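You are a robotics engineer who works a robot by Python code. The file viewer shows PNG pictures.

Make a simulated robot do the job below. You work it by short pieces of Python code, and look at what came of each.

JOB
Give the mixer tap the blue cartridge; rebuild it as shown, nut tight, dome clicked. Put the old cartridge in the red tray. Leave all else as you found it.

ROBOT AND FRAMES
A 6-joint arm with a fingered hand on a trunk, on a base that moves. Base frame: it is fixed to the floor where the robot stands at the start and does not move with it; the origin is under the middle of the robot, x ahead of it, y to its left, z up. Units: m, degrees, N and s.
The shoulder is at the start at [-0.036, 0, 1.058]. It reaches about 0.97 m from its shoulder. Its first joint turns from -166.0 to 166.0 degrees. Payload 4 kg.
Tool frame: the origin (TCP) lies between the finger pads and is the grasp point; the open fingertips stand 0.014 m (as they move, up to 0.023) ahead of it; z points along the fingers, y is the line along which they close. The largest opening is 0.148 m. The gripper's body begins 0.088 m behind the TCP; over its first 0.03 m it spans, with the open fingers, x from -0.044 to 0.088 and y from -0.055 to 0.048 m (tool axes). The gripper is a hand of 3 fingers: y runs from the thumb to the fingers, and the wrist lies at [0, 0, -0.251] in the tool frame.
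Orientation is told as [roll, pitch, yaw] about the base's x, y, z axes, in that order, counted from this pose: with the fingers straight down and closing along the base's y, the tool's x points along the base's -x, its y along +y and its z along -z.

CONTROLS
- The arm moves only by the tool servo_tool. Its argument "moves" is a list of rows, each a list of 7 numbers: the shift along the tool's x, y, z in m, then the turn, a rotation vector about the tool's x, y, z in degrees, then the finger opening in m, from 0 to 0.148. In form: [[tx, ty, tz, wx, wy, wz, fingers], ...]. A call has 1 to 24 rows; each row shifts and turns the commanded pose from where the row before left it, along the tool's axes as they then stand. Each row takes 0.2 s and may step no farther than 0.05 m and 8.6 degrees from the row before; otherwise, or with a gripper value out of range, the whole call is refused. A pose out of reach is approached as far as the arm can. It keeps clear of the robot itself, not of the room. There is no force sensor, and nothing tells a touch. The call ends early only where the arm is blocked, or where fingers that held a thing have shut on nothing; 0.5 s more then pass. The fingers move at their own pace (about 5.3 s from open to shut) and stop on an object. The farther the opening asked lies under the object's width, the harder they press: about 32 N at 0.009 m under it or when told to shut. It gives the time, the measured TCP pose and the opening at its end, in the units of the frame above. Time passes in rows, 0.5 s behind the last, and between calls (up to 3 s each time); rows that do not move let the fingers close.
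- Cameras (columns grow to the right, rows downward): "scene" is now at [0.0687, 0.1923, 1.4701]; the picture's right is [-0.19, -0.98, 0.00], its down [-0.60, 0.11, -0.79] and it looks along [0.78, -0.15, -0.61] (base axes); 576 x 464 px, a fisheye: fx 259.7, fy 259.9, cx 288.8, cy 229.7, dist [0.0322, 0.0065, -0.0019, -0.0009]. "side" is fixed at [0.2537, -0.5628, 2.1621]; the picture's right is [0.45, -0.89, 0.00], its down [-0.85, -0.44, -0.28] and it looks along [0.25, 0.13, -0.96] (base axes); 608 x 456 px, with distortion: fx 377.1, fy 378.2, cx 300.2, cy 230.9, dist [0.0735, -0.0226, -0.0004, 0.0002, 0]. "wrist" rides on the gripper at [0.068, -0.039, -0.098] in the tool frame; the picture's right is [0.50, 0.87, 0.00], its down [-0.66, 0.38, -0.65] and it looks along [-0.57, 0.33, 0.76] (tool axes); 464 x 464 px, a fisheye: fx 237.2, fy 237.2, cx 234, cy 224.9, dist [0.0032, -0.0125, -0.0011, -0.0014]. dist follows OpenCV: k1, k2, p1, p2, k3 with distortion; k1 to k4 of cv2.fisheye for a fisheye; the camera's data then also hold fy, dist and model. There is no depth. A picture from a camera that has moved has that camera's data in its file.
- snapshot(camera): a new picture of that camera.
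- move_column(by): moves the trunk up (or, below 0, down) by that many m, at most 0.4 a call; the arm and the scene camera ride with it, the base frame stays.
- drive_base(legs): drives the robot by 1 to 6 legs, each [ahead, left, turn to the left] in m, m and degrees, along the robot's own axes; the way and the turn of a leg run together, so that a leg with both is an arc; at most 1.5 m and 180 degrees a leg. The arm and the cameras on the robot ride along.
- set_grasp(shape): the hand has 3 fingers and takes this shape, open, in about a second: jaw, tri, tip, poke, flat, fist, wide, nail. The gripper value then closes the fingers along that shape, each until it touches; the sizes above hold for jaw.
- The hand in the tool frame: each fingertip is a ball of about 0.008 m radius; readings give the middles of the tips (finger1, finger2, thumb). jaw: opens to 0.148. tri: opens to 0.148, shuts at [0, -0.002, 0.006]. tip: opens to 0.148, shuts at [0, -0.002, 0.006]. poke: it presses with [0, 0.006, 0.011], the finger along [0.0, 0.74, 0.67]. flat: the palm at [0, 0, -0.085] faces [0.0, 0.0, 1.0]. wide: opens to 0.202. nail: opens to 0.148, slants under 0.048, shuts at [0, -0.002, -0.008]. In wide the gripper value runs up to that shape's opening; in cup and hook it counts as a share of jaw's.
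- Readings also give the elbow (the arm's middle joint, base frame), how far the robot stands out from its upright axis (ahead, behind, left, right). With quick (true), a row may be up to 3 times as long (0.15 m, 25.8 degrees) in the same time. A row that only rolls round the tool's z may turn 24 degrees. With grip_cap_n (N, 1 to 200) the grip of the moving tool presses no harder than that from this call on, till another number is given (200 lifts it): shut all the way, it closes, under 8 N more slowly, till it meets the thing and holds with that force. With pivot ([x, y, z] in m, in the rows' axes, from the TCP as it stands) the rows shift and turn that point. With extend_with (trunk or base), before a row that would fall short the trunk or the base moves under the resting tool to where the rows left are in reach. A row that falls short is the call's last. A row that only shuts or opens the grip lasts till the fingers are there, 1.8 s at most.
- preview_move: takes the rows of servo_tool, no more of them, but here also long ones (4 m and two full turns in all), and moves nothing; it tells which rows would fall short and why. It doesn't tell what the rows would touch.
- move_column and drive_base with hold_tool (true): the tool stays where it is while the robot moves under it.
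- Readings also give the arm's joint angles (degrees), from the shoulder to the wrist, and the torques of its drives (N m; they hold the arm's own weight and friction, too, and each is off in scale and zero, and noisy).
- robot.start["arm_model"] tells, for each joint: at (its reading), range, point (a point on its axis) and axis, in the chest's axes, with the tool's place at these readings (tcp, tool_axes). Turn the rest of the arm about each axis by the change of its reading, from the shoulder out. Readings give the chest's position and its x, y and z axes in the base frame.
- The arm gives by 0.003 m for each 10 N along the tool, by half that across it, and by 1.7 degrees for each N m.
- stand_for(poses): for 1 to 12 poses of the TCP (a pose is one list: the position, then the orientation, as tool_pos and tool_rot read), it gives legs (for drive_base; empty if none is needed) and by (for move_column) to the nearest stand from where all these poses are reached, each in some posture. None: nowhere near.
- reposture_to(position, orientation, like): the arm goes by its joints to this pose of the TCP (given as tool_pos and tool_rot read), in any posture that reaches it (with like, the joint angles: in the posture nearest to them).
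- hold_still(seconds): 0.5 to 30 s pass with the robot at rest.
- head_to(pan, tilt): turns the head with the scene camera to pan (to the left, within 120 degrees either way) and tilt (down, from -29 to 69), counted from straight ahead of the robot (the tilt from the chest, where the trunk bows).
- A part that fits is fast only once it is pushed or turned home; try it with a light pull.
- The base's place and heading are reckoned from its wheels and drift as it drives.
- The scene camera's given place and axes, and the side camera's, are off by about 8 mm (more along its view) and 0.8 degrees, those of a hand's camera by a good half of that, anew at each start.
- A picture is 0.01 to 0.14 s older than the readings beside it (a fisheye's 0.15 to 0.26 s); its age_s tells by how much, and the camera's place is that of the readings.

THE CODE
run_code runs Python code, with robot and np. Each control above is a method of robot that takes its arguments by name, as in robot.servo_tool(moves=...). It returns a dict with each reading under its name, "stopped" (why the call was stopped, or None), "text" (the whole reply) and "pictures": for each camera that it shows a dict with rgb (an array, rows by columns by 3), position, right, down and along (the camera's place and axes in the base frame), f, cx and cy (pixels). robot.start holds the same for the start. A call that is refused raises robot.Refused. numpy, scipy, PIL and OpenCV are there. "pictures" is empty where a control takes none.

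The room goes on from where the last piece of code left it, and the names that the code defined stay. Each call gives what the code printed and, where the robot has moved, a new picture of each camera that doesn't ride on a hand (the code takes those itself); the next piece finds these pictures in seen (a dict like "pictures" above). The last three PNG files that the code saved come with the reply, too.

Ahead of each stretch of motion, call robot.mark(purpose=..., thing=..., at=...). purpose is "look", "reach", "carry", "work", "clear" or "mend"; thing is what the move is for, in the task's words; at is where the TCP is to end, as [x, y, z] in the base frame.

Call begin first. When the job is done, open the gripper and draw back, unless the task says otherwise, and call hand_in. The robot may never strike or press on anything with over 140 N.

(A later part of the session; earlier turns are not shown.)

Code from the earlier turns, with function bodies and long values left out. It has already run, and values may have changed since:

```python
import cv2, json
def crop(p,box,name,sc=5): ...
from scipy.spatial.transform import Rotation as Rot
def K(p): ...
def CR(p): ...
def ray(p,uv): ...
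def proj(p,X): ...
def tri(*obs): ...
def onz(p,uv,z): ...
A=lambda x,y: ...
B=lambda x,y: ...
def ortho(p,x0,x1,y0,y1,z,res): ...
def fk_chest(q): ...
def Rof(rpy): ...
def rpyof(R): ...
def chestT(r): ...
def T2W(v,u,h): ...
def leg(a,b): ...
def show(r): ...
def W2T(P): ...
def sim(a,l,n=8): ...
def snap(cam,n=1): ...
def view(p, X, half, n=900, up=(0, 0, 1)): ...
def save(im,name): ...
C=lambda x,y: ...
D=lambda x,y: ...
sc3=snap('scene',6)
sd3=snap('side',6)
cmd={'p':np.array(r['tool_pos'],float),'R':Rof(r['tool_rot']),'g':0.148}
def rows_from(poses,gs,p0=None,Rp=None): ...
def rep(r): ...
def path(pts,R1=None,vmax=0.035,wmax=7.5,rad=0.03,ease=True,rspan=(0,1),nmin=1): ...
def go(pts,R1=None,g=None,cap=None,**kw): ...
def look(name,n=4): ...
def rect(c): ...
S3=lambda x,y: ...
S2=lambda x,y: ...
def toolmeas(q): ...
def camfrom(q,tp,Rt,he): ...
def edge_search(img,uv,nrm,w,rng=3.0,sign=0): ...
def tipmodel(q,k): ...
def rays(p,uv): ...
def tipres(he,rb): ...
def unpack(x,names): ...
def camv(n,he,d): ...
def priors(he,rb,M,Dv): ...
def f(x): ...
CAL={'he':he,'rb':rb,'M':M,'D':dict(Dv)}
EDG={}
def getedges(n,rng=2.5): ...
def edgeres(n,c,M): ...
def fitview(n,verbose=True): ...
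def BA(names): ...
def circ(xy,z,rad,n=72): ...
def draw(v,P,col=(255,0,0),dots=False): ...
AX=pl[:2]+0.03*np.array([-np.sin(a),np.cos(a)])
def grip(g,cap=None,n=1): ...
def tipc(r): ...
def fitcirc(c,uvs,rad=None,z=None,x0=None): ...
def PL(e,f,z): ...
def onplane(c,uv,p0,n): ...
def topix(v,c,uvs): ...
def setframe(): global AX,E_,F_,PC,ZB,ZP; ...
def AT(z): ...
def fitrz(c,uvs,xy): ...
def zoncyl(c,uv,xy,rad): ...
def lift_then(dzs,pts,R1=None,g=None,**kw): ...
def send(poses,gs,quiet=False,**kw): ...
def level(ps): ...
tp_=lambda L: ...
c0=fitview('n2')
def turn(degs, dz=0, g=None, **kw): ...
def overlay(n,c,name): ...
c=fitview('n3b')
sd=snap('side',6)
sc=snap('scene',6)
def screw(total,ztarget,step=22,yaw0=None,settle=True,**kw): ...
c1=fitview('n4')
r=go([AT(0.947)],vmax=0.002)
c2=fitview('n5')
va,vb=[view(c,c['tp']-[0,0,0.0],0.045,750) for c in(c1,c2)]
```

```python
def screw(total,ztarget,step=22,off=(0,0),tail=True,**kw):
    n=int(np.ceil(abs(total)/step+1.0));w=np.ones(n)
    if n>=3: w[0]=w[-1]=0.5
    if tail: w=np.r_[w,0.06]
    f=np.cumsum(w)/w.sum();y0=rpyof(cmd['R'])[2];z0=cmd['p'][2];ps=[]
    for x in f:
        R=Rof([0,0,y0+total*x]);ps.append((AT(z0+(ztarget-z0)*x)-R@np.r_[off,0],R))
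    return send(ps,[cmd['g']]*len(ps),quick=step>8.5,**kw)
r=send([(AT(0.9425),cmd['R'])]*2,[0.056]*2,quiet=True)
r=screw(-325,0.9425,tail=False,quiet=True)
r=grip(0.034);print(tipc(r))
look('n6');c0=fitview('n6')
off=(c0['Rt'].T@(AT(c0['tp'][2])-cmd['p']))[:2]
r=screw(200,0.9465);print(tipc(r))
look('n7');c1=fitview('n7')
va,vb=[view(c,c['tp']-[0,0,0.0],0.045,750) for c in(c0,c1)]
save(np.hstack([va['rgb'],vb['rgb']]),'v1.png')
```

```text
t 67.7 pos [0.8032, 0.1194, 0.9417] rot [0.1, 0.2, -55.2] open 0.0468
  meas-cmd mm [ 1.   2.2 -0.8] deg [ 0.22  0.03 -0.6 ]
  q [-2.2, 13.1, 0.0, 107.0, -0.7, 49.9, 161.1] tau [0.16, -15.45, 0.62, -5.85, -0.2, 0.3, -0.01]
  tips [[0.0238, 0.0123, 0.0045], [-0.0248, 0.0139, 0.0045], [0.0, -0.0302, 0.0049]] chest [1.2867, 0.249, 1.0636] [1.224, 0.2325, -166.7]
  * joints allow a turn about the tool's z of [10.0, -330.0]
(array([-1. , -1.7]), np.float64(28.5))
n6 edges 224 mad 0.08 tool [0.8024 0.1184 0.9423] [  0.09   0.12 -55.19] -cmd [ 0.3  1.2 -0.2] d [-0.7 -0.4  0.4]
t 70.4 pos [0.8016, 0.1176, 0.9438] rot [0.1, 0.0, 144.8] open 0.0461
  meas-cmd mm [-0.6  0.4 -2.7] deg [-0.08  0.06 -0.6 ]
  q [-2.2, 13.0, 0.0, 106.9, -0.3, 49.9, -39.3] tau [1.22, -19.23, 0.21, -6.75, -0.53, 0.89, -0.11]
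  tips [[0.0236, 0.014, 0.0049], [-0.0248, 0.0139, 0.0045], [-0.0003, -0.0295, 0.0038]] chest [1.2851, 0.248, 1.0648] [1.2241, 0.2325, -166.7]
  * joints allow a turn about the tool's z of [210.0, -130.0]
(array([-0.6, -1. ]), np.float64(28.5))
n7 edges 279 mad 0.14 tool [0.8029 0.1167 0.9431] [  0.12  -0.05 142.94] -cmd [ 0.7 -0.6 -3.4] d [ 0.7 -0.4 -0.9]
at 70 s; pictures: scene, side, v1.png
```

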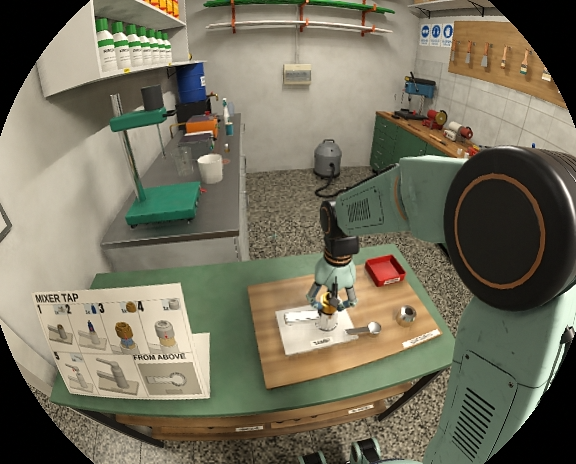

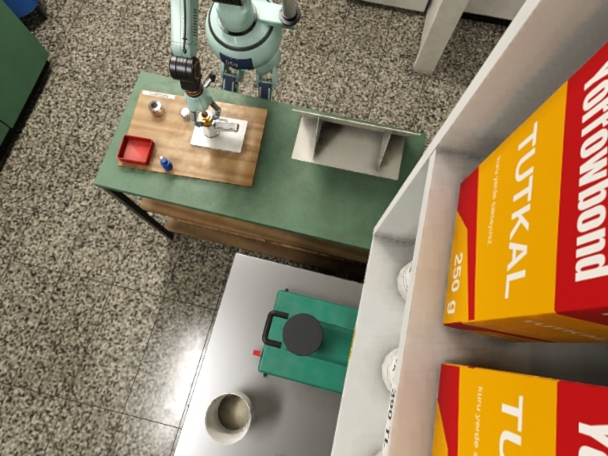

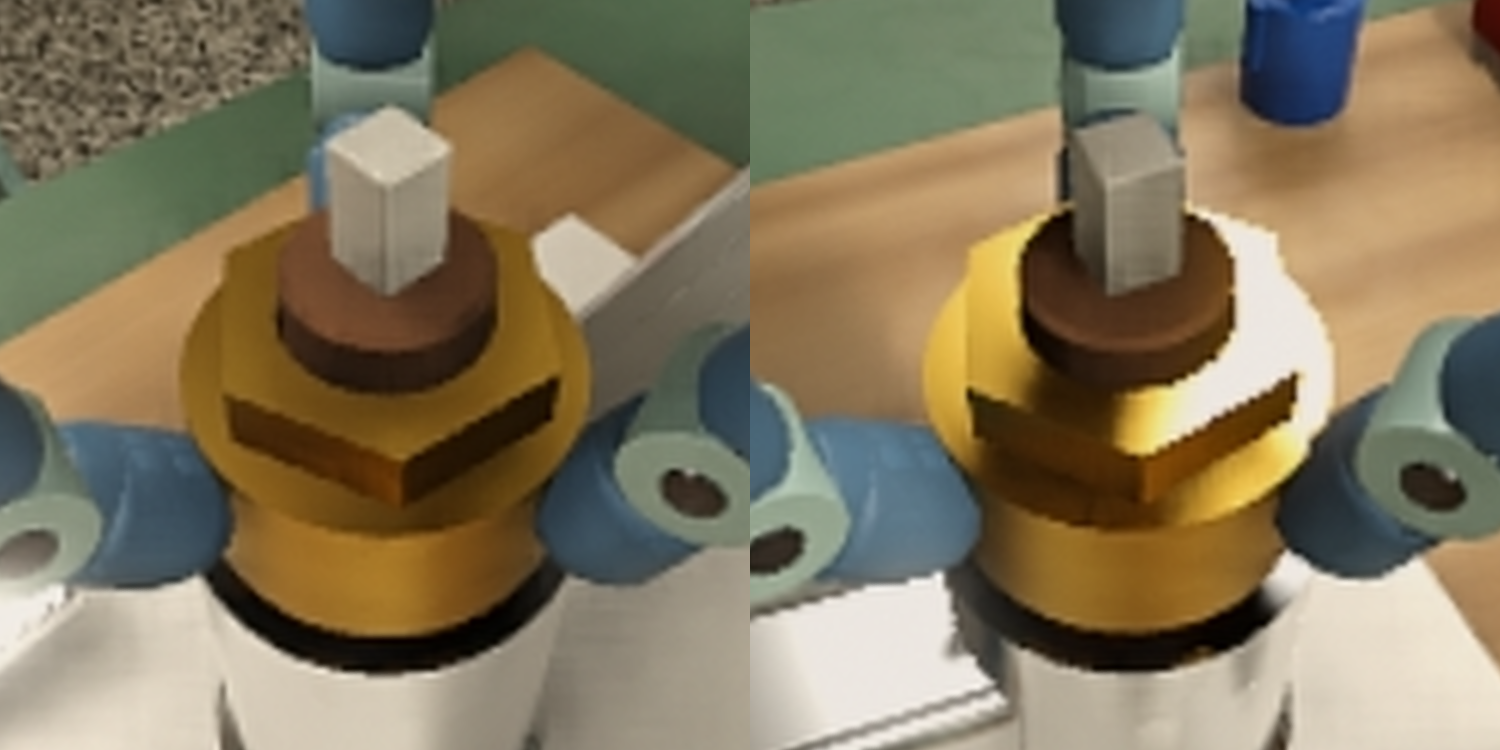

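```python
r=screw(125,0.9475);print(tipc(r))
look('n8');c2=fitview('n8')
va,vb=[view(c,c['tp']-[0,0,0.0],0.045,750) for c in(c1,c2)]
save(np.hstack([va['rgb'],vb['rgb']]),'v1.png')
```

```text
t 72.2 pos [0.8026, 0.1182, 0.9454] rot [0.2, 0.0, -90.0] open 0.0461
  meas-cmd mm [ 0.4  1.  -2.1] deg [ 0.  -0.2 -0.4]
  q [-2.2, 13.0, 0.0, 106.8, -0.6, 50.4, -164.3] tau [-0.49, -21.38, 0.72, -8.89, -0.17, 0.29, -0.03]
  tips [[0.0236, 0.014, 0.0049], [-0.0248, 0.0139, 0.0045], [0.0004, -0.0289, 0.0049]] chest [1.285, 0.2483, 1.0648] [1.224, 0.2325, -166.7]
  * joints allow a turn about the tool's z of [330.0, 0.0]
(array([-0.6, -0.7]), np.float64(28.3))
n8 edges 196 mad 0.09 tool [0.8022 0.1182 0.944 ] [  0.13   0.06 -92.25] -cmd [ 0.   1.  -3.5] d [-0.7  0.3 -1.1]
at 72 s; pictures: scene, side, v1.png
```

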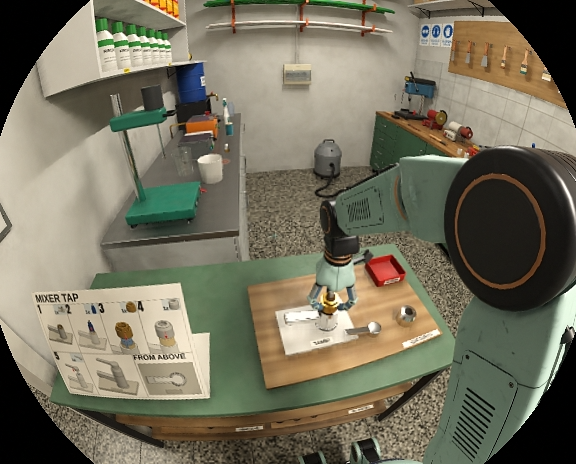

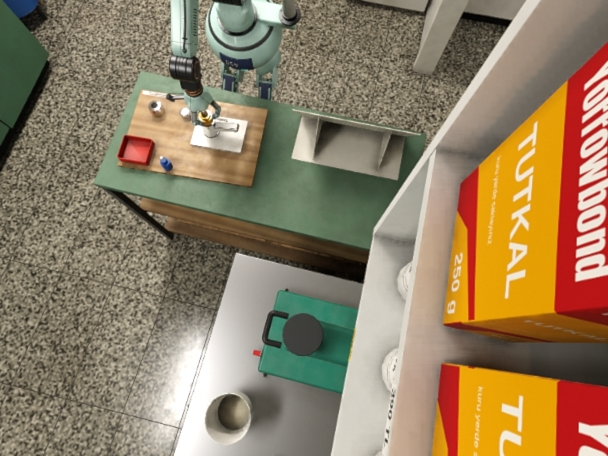

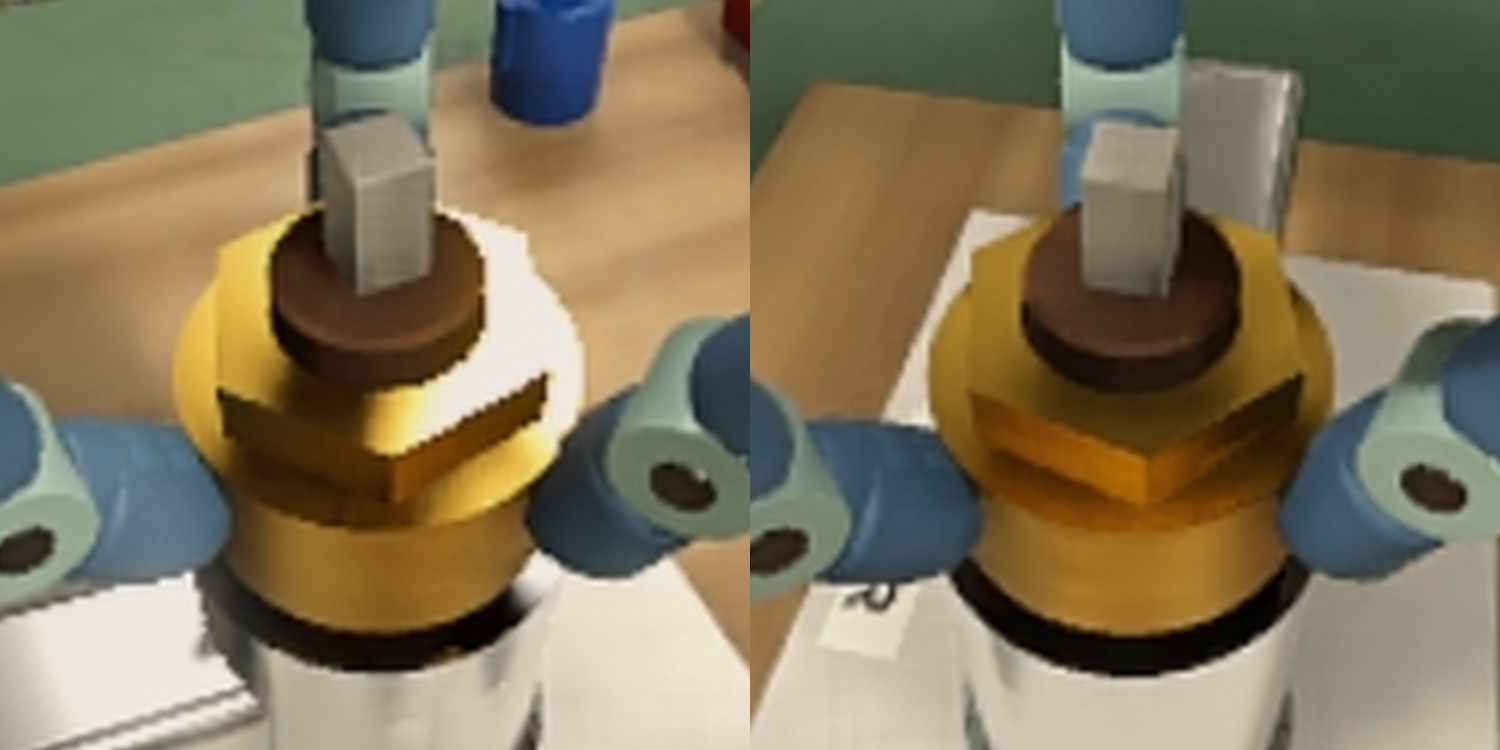

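```python
r=send([(AT(0.9435),cmd['R'])]*2,[0.056]*2,quiet=True)
r=screw(-325,0.9435,tail=False,quiet=True)
r=grip(0.034);print(tipc(r))
look('n9');c0=fitview('n9')
r=screw(130,0.9485);print(tipc(r))
look('n10');c1=fitview('n10')
va,vb=[view(c,c['tp']-[0,0,0.0],0.045,750) for c in(c0,c1)]
save(np.hstack([va['rgb'],vb['rgb']]),'v1.png')
```

```text
t 77.6 pos [0.8017, 0.119, 0.9429] rot [0.0, 0.1, -55.2] open 0.0477
  meas-cmd mm [-0.5  1.8 -0.6] deg [ 0.08  0.06 -0.6 ]
  q [-2.1, 13.1, 0.0, 106.9, -0.6, 49.9, 161.0] tau [0.32, -16.1, 0.62, -6.05, -0.17, 0.6, 0.01]
  tips [[0.0226, 0.0143, 0.0037], [-0.0239, 0.0137, 0.0037], [-0.0004, -0.0301, 0.0038]] chest [1.2867, 0.2485, 1.0635] [1.224, 0.2325, -166.7]
  * joints allow a turn about the tool's z of [10.0, -330.0]
(array([-0.4, -1.9]), np.float64(28.2))
n9 edges 225 mad 0.07 tool [0.8018 0.1183 0.9426] [  0.03   0.08 -55.22] -cmd [-0.4  1.1 -0.9] d [-0.3 -0.5 -0.7]
t 79.5 pos [0.8019, 0.1176, 0.9452] rot [0.1, -0.1, 74.8] open 0.0474
  meas-cmd mm [-0.3  0.4 -3.3] deg [ 0.12  0.07 -0.6 ]
  q [-2.1, 13.0, 0.0, 106.8, -0.6, 50.0, 30.9] tau [0.86, -20.57, 1.08, -7.6, -0.4, 1.02, -0.13]
  tips [[0.0245, 0.0137, 0.0058], [-0.0235, 0.015, 0.0038], [-0.0004, -0.0301, 0.0038]] chest [1.2866, 0.2479, 1.0629] [1.2241, 0.2325, -166.7]
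  * joints allow a turn about the tool's z of [140.0, -200.0]
(array([ 0.1, -1.4]), np.float64(28.7))
n10 edges 222 mad 0.08 tool [0.8017 0.1167 0.9438] [-0.02 -0.14 72.83] -cmd [-0.5 -0.5 -4.7] d [-0.2 -1.1 -1.1]
at 79 s; pictures: scene, side, v1.png
```

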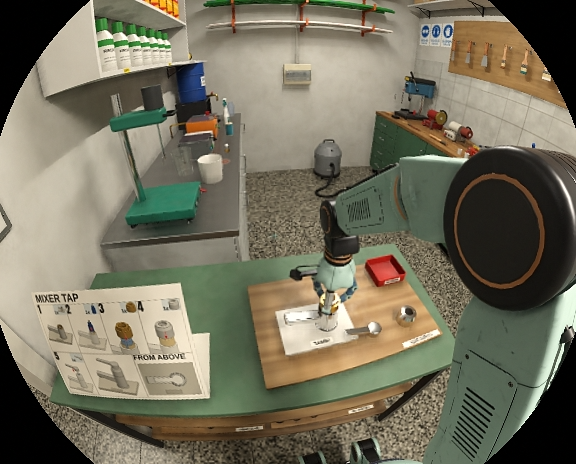

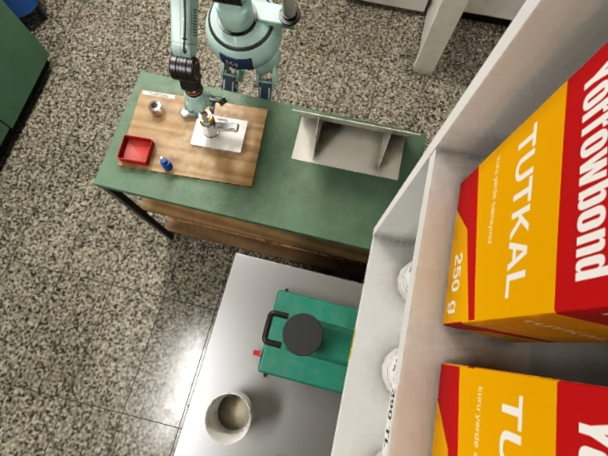

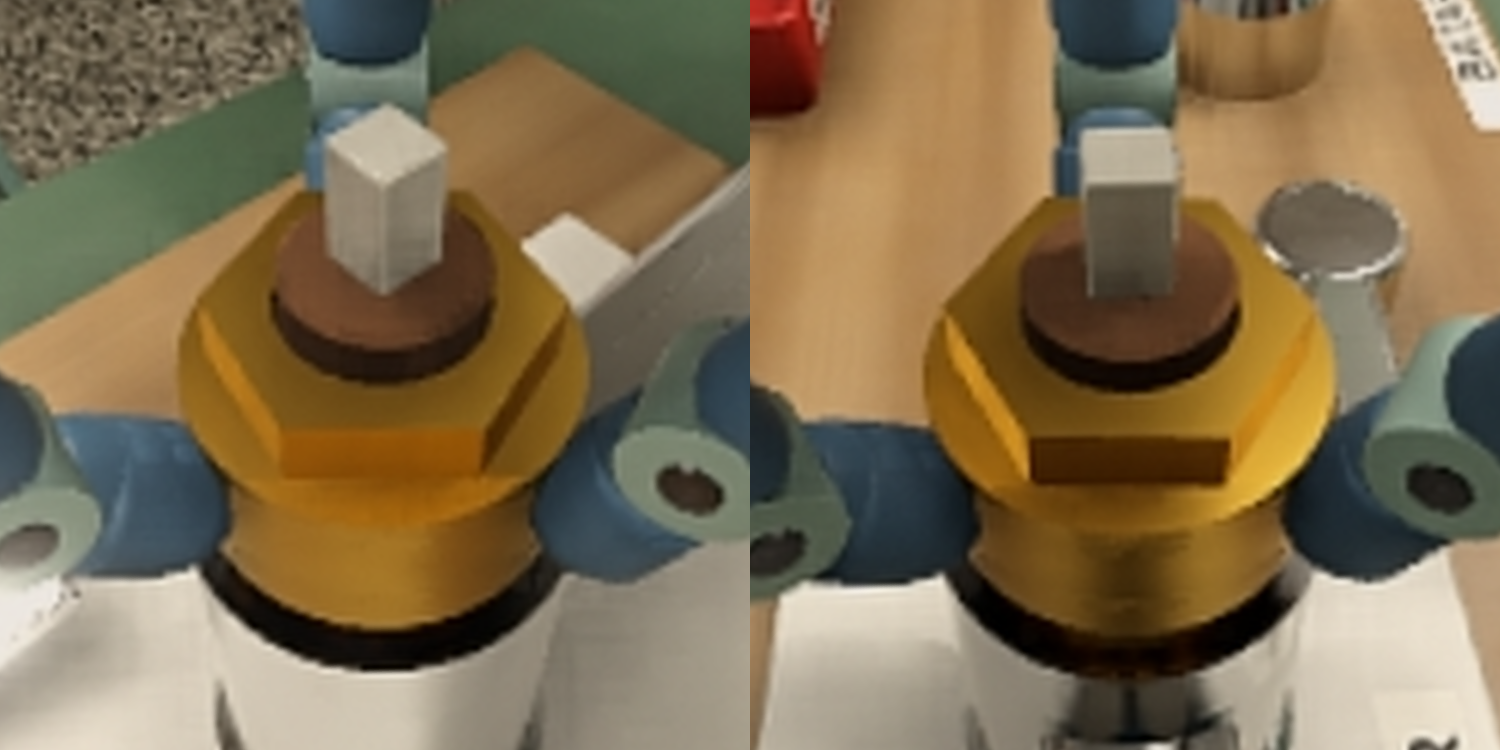

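```python
r=screw(195,0.949);print(tipc(r))
look('n11');c2=fitview('n11')
va,vb=[view(c,c['tp']-[0,0,0.0],0.045,750) for c in(c1,c2)]
save(np.hstack([va['rgb'],vb['rgb']]),'v1.png')
```

```text
t 81.9 pos [0.8032, 0.1181, 0.9465] rot [0.0, 0.3, -90.2] open 0.0471
  meas-cmd mm [ 1.   0.9 -2.5] deg [ 0.3  0.  -0.6]
  q [-2.3, 12.8, 0.0, 106.8, -0.9, 50.4, -163.7] tau [0.25, -22.05, 0.52, -11.16, -0.37, -0.18, -0.04]
  tips [[0.0245, 0.0137, 0.0058], [-0.0239, 0.0143, 0.0049], [0.0004, -0.0309, 0.0048]] chest [1.2869, 0.2481, 1.0628] [1.2241, 0.2326, -166.7]
  * joints allow a turn about the tool's z of [330.0, 0.0]
(array([ 0.1, -1.9]), np.float64(29.0))
n11 edges 199 mad 0.09 tool [0.8028 0.1181 0.9449] [  0.2    0.3  -92.24] -cmd [ 0.6  0.9 -4.1] d [-0.6 -0.1 -1.3]
at 82 s; pictures: scene, side, v1.png
```

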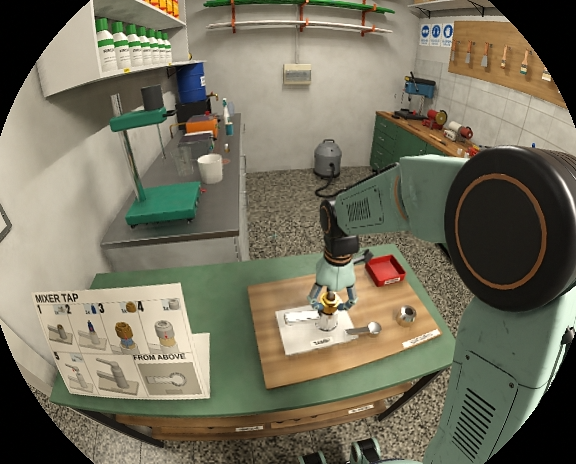

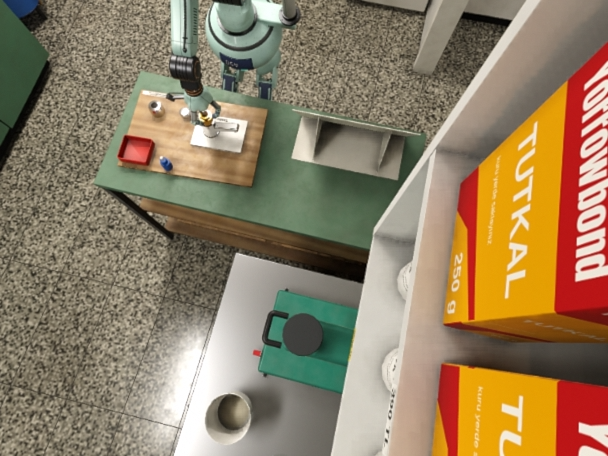

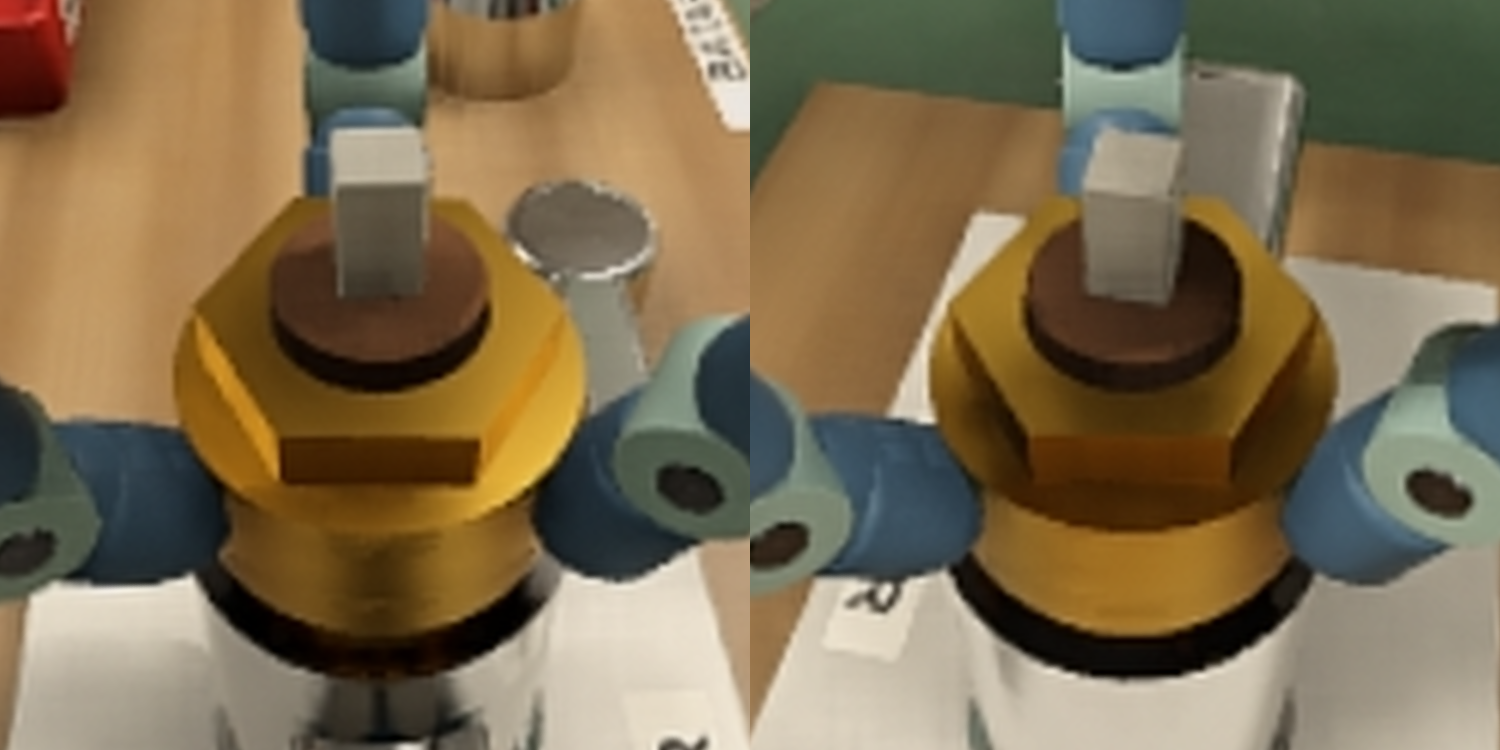

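```python
def hexfit(n,uvs,dx=0,half=0.045):
    c=fitview(n,False);v=view(c,c['tp'],half,750);uvs=[(a-dx,b) for a,b in uvs]
    x,e=fitrz(v,uvs,AX);P=np.array([onz(v,u,x[1]) for u in uvs])
    print(n,x,e,np.degrees(np.arctan2(P[:,1]-AX[1],P[:,0]-AX[0])).round(1)%60)
hexfit('n2',[(175,338),(295,455),(492,428),(537,284),(247,216)])
hexfit('n5',[(925,333),(1043,455),(1244,431),(1293,287),(1005,212)],750)
hexfit('n6',[(226,397),(403,460),(560,377),(224,255),(536,246)])
hexfit('n9',[(196,307),(280,429),(485,429),(567,304),(305,192),(473,191)])
hexfit('n10',[(194,313),(280,438),(481,438),(565,312),(296,198),(465,198)])
hexfit('n11',[(949,313),(1028,437),(1231,436),(1316,313),(1050,199),(1219,199)],750)
```

```text
n2 [0.0208 0.9519] [-0.3 -0.2  0.4 -0.1  0.1] [14.5 15.9 14.  15.8 14.5]
n5 [0.021  0.9536] [ 0.1 -0.2  0.3 -0.3  0.2] [37.4 38.8 37.7 39.4 37.9]
n6 [0.0208 0.9534] [ 0.1 -0.2  0.3 -0.  -0.1] [40.7 38.8 36.6 39.  33.6]
n9 [0.0208 0.9548] [-0.1  0.   0.  -0.1 -0.5  0.6] [7.2 3.9 4.  1.8 1.3 2.1]
n10 [0.0209 0.9552] [-0.1  0.   0.1 -0.1 -0.   0.1] [14.4 12.5 11.3  9.6 11.  11.7]
n11 [0.0207 0.9563] [-0.1  0.4 -0.2 -0.2 -0.1  0.2] [29.8 26.1 26.2 24.7 26.6 26.5]
at 82 s; pictures: none, as the robot has not moved
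```

```python
r=send([(AT(0.945),cmd['R'])]*2,[0.056]*2,quiet=True)
r=screw(-325,0.945,tail=False,quiet=True)
r=grip(0.034);print(tipc(r))
look('n12');c0=fitview('n12')
r=screw(170,0.950);print(tipc(r))
look('n13');c1=fitview('n13')
va,vb=[view(c,c['tp']-[0,0,0.0],0.045,750) for c in(c0,c1)]
save(np.hstack([va['rgb'],vb['rgb']]),'v1.png')
```

```text
t 87.6 pos [0.8016, 0.1191, 0.9461] rot [-0.1, 0.1, -55.1] open 0.0442
  meas-cmd mm [-0.6  1.9  1.1] deg [ 0.02  0.14 -0.5 ]
  q [-2.1, 12.9, 0.0, 106.9, -0.6, 50.0, 160.9] tau [0.4, -16.05, 0.61, -5.9, -0.14, 0.63, -0.03]
  tips [[0.0244, 0.0132, 0.0055], [-0.0244, 0.0144, 0.0045], [0.0001, -0.0286, 0.0048]] chest [1.2858, 0.2495, 1.0637] [1.224, 0.2325, -166.7]
  * joints allow a turn about the tool's z of [10.0, -330.0]
(array([-0.3, -0.4]), np.float64(28.2))
n12 edges 224 mad 0.07 tool [0.8017 0.1182 0.9444] [ -0.09   0.09 -55.21] -cmd [-0.5  0.9 -0.6] d [-0.4 -0.7 -1.2]
t 89.9 pos [0.8032, 0.1167, 0.9475] rot [0.0, 0.1, 114.7] open 0.0436
  meas-cmd mm [ 1.  -0.5 -2.5] deg [-0.09 -0.04 -0.7 ]
  q [-2.0, 12.8, 0.0, 106.7, -0.3, 50.4, -9.3] tau [2.42, -20.52, 0.37, -8.61, -0.96, 0.79, -0.12]
  tips [[0.0238, 0.0153, 0.0055], [-0.0242, 0.0164, 0.0046], [0.0007, -0.0279, 0.0043]] chest [1.287, 0.248, 1.0637] [1.2241, 0.2325, -166.7]
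  * joints allow a turn about the tool's z of [180.0, -160.0]
(array([-0.6,  0.5]), np.float64(28.5))
n13 edges 262 mad 0.12 tool [0.8031 0.1166 0.9459] [ -0.01   0.03 112.93] -cmd [ 0.9 -0.7 -4.1] d [-0.2 -0.2 -0.8]
at 90 s; pictures: scene, side, v1.png
```

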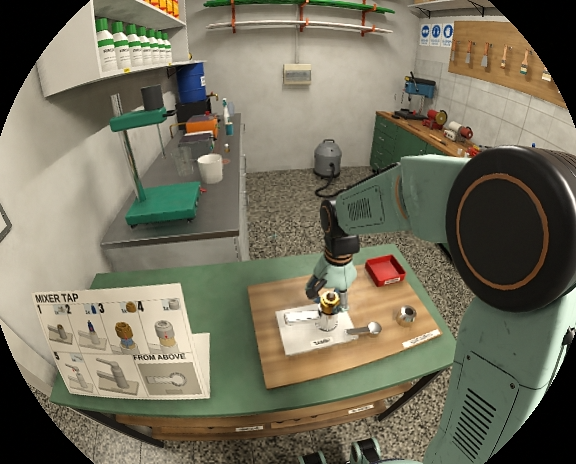

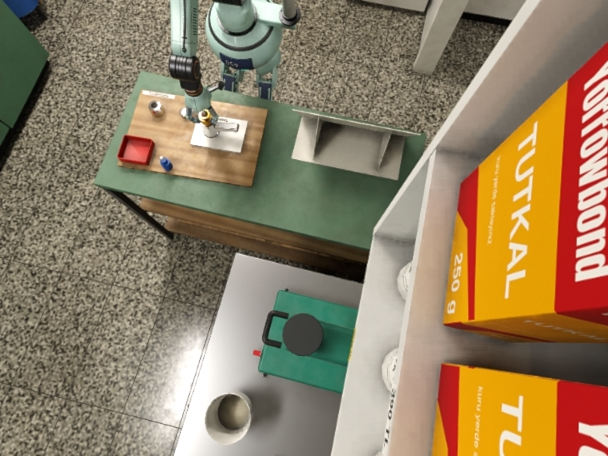

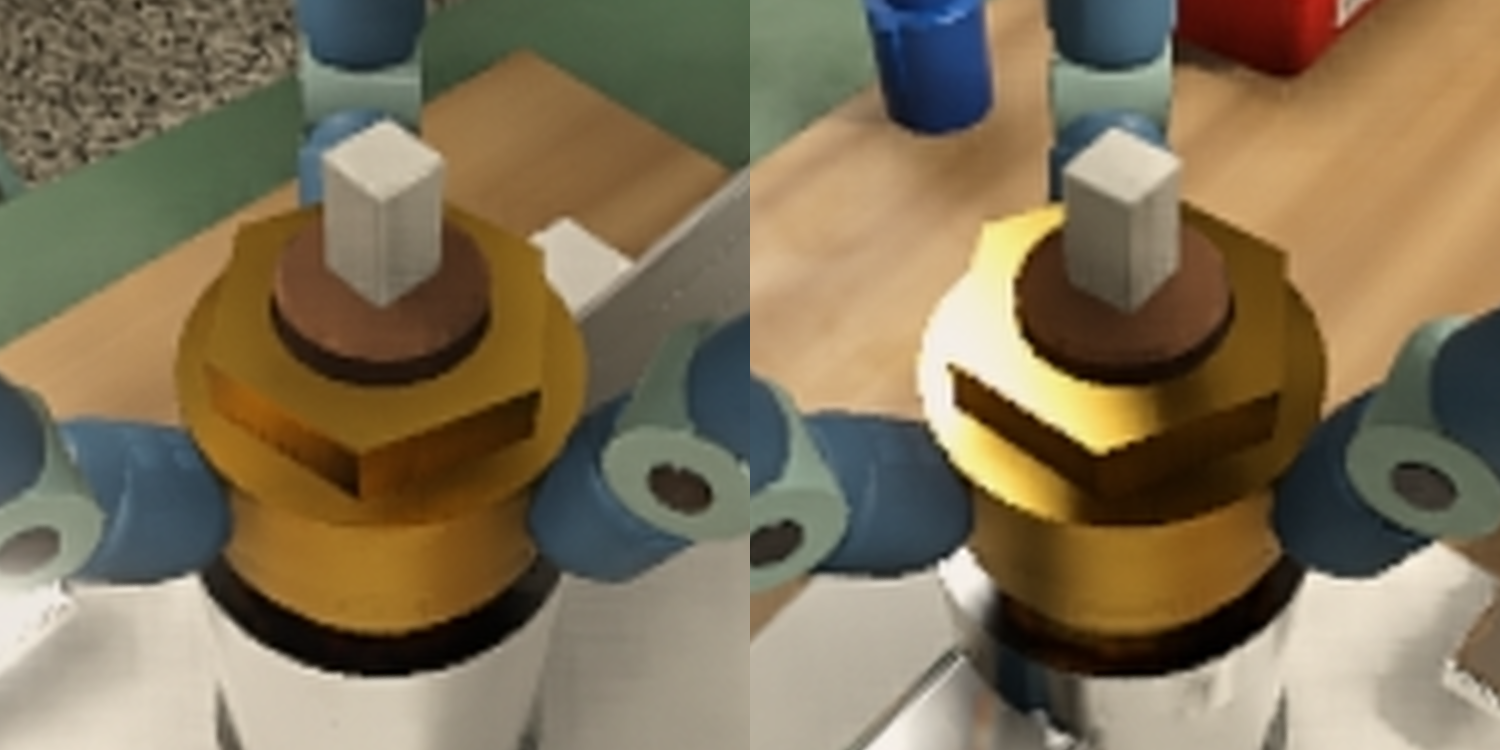

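```python
hexfit('n12',[(207,367),(360,456),(541,390),(239,224),(542,252)])
hexfit('n13',[(949,364),(1098,455),(1281,390),(984,222),(1286,253)],750)
r=screw(155,0.951);print(tipc(r))
look('n14');c2=fitview('n14')
va,vb=[view(c,c['tp']-[0,0,0.0],0.045,750) for c in(c1,c2)]
save(np.hstack([va['rgb'],vb['rgb']]),'v1.png')
```

```text
n12 [0.0209 0.956 ] [-0.2  0.1  0.1  0.3 -0.3] [30.5 28.3 27.7 26.2 27. ]
n13 [0.0209 0.9574] [-0.1  0.2 -0.1  0.4 -0.4] [17.6 14.9 14.6 14.  14.4]
t 92.1 pos [0.8032, 0.1195, 0.9479] rot [-0.3, 0.0, -90.2] open 0.043
  meas-cmd mm [ 1.   2.3 -3.1] deg [-0.   0.3 -0.6]
  q [-2.1, 12.5, 0.0, 107.0, -0.6, 50.1, -164.1] tau [-0.56, -20.85, 0.62, -9.11, -0.16, 0.5, -0.08]
  tips [[0.023, 0.0151, 0.0054], [-0.0246, 0.0149, 0.0049], [-0.0003, -0.0292, 0.0056]] chest [1.285, 0.2486, 1.0629] [1.224, 0.2326, -166.7]
  * joints allow a turn about the tool's z of [330.0, 0.0]
(array([-0.7, -0.7]), np.float64(28.5))
n14 edges 190 mad 0.08 tool [0.8019 0.1191 0.9466] [  0.18   0.08 -91.32] -cmd [-0.3  1.8 -4.4] d [-0.9 -0.6 -1. ]
at 92 s; pictures: scene, side, v1.png
```

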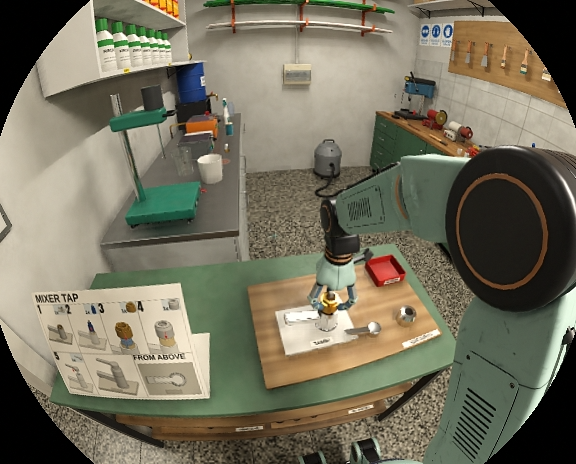

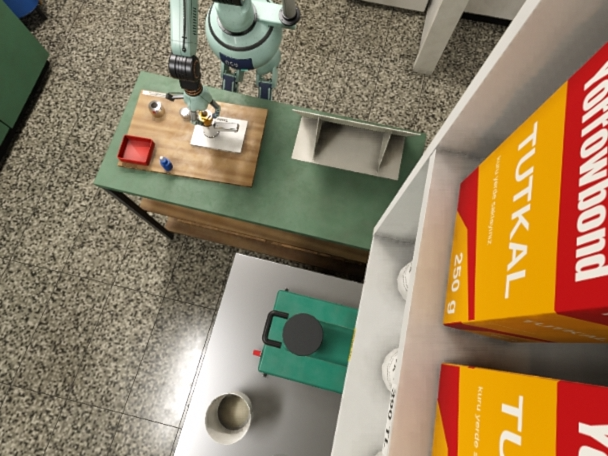

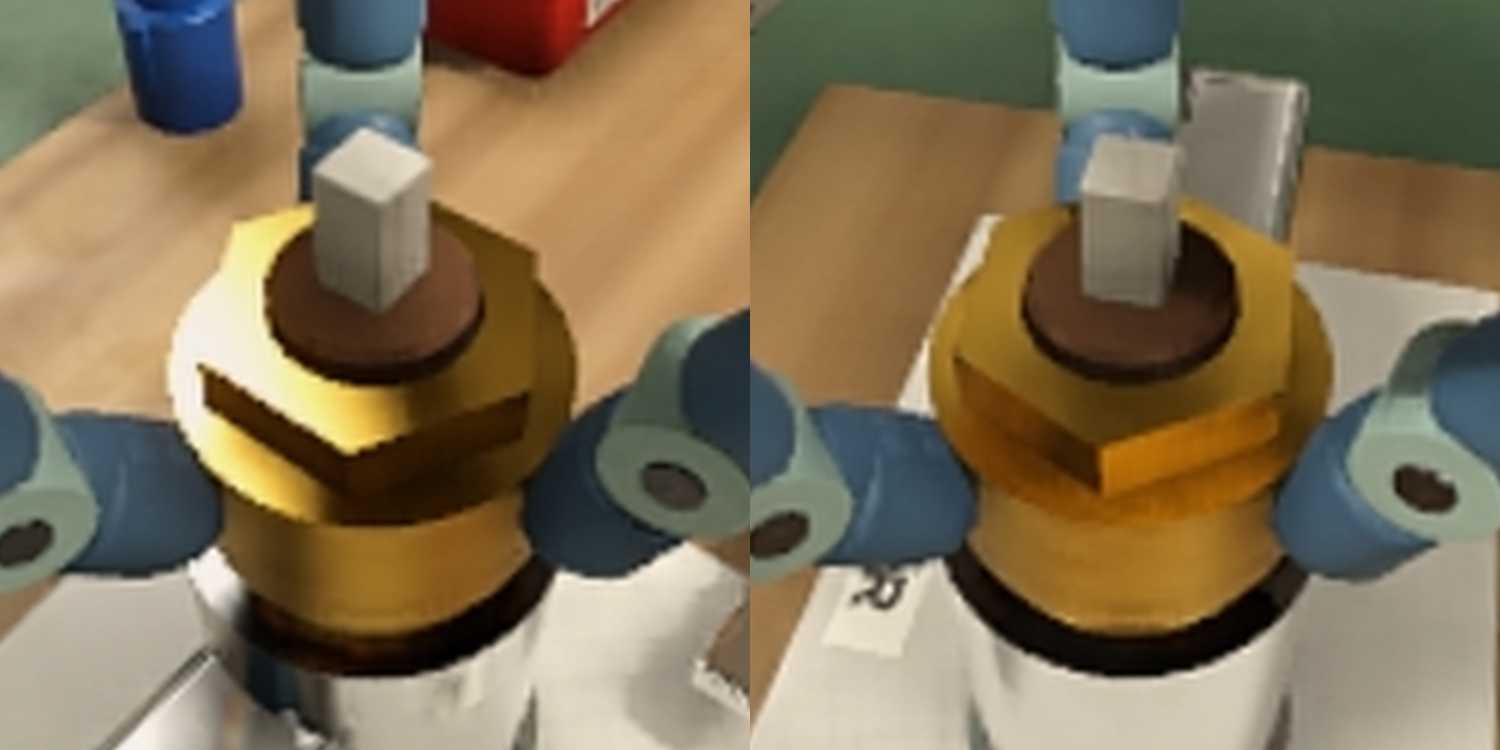

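```python
hexfit('n14',[(955,353),(1100,449),(1283,392),(996,216),(1296,252)],750)
r=send([(AT(0.9465),cmd['R'])]*2,[0.056]*2,quiet=True)
r=screw(-325,0.9465,tail=False,quiet=True)
r=grip(0.034);print(tipc(r))
look('n15');c0=fitview('n15')
r=screw(200,0.952);print(tipc(r))
look('n16');c1=fitview('n16')
va,vb=[view(c,c['tp']-[0,0,0.0],0.045,750) for c in(c0,c1)]
save(np.hstack([va['rgb'],vb['rgb']]),'v1.png')
```

```text
n14 [0.0209 0.9581] [-0.3  0.2  0.   0.2 -0.1] [51.4 49.6 47.7 47.8 48.8]
t 97.7 pos [0.8018, 0.118, 0.9468] rot [0.1, 0.2, -55.2] open 0.045
  meas-cmd mm [-0.4  0.8  0.3] deg [ 0.22  0.03 -0.6 ]
  q [-2.3, 12.8, 0.0, 106.7, -0.8, 50.4, 161.1] tau [0.73, -16.42, 0.32, -6.72, -0.46, 0.4, 0.01]
  tips [[0.0247, 0.0149, 0.0049], [-0.0231, 0.0138, 0.0051], [-0.0003, -0.0286, 0.0056]] chest [1.286, 0.2492, 1.0637] [1.224, 0.2325, -166.7]
  * joints allow a turn about the tool's z of [10.0, -330.0]
(array([ 1.1, -0.5]), np.float64(28.1))
n15 edges 230 mad 0.07 tool [0.8018 0.1178 0.946 ] [  0.06   0.23 -55.13] -cmd [-0.4  0.5 -0.5] d [-0.6  0.4 -0.9]
t 100.5 pos [0.8027, 0.1182, 0.9523] rot [-0.2, 0.0, 144.9] open 0.0444
  meas-cmd mm [0.5 1.  0.3] deg [ 0.16 -0.11 -0.5 ]
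  q [-2.2, 12.5, 0.0, 106.2, -0.6, 51.4, -39.1] tau [0.5, -15.6, 0.56, -6.32, -0.05, 0.28, -0.05]
  tips [[0.0247, 0.0136, 0.0054], [-0.0237, 0.0152, 0.0051], [-0.0003, -0.0286, 0.0056]] chest [1.2863, 0.2494, 1.0637] [1.2241, 0.2325, -166.7]
  * joints allow a turn about the tool's z of [210.0, -130.0]
(array([ 0. , -0.3]), np.float64(28.3))
n16 edges 245 mad 0.13 tool [0.8038 0.1178 0.9514] [ -0.08  -0.17 143.64] -cmd [ 1.6  0.5 -0.6] d [ 0.1 -0.2 -0.6]
at 100 s; pictures: scene, side, v1.png
```

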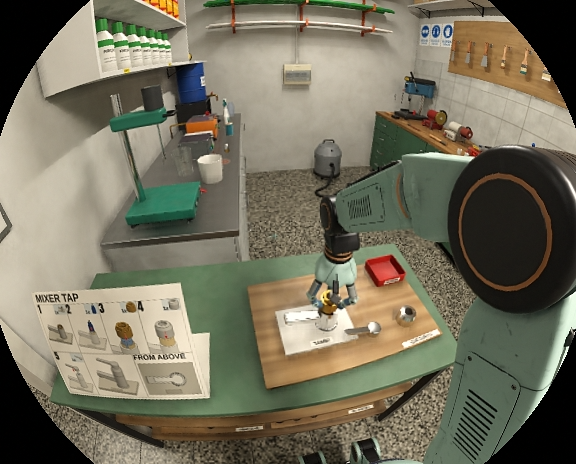

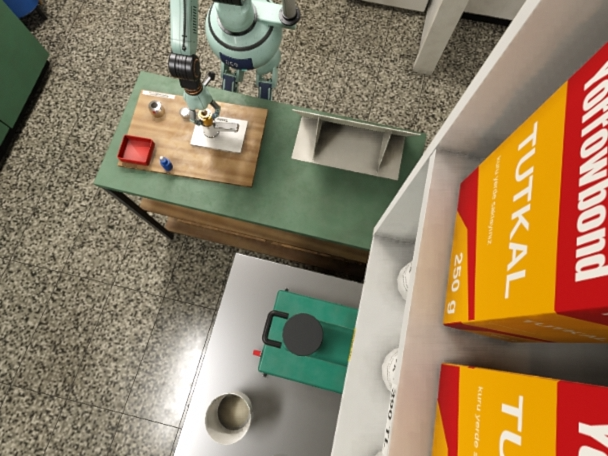

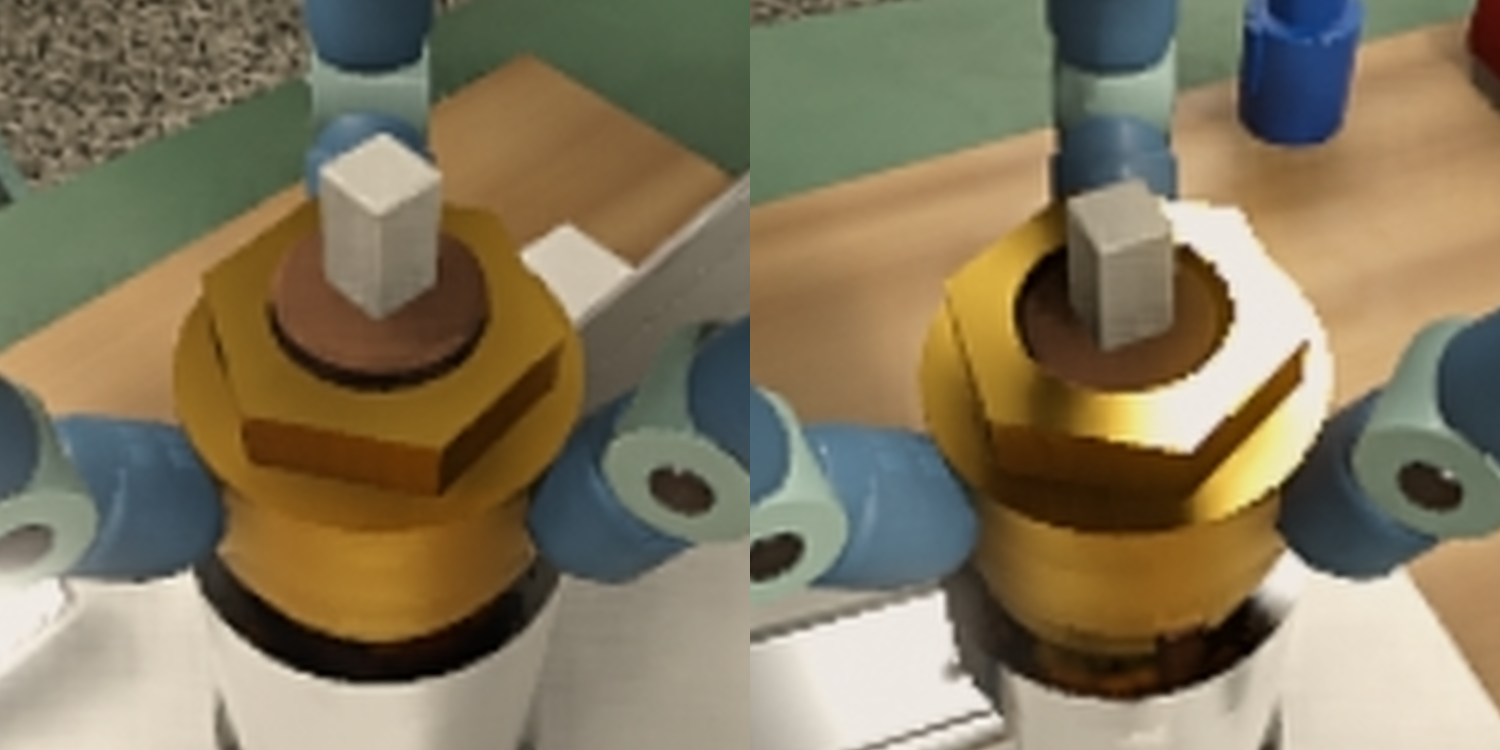

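```python
NUT=PL(-0.04,0.168,0.8488);print(NUT)
robot.mark(purpose='carry',thing='nut, to the board',at=NUT.tolist())
r=lift_then([0.004,0.011,0.021,0.033,0.047],[AT(1.04),np.r_[NUT[:2],1.01],NUT+[0,0,0.012]],Rof([0,0,165.4]),vmax=0.035,rad=0.03)
look('n17');c=fitview('n17')
save(view(c,c['tp'],0.045,750),'v1.png');crop(c,(0,0,464,464),'v2.png',2)
```

```text
[0.7260275 0.2386033 0.8488   ]
t 104.1 pos [0.7286, 0.2413, 0.8625] rot [0.0, 0.0, 164.7] open 0.0442
  meas-cmd mm [2.6 2.7 1.7] deg [ 0.   0.  -0.7]
  q [13.6, 27.9, 0.0, 97.6, 3.3, 44.8, -77.3] tau [0.71, -19.78, 0.6, -5.73, -0.14, 0.11, -0.06]
  tips [[0.0241, 0.0139, 0.0049], [-0.0238, 0.0144, 0.0047], [-0.0003, -0.0286, 0.0056]] chest [1.2863, 0.2494, 1.0637] [1.2241, 0.2325, -166.7]
  * joints allow a turn about the tool's z of [250.0, -90.0]
n17 edges 106 mad 0.08 tool [0.7295 0.2413 0.8623] [ -0.12   0.14 164.35] -cmd [3.4 2.7 1.5] d [ 0.6 -0.5  0.2]
at 104 s; pictures: scene, side, v1.png, v2.png
```

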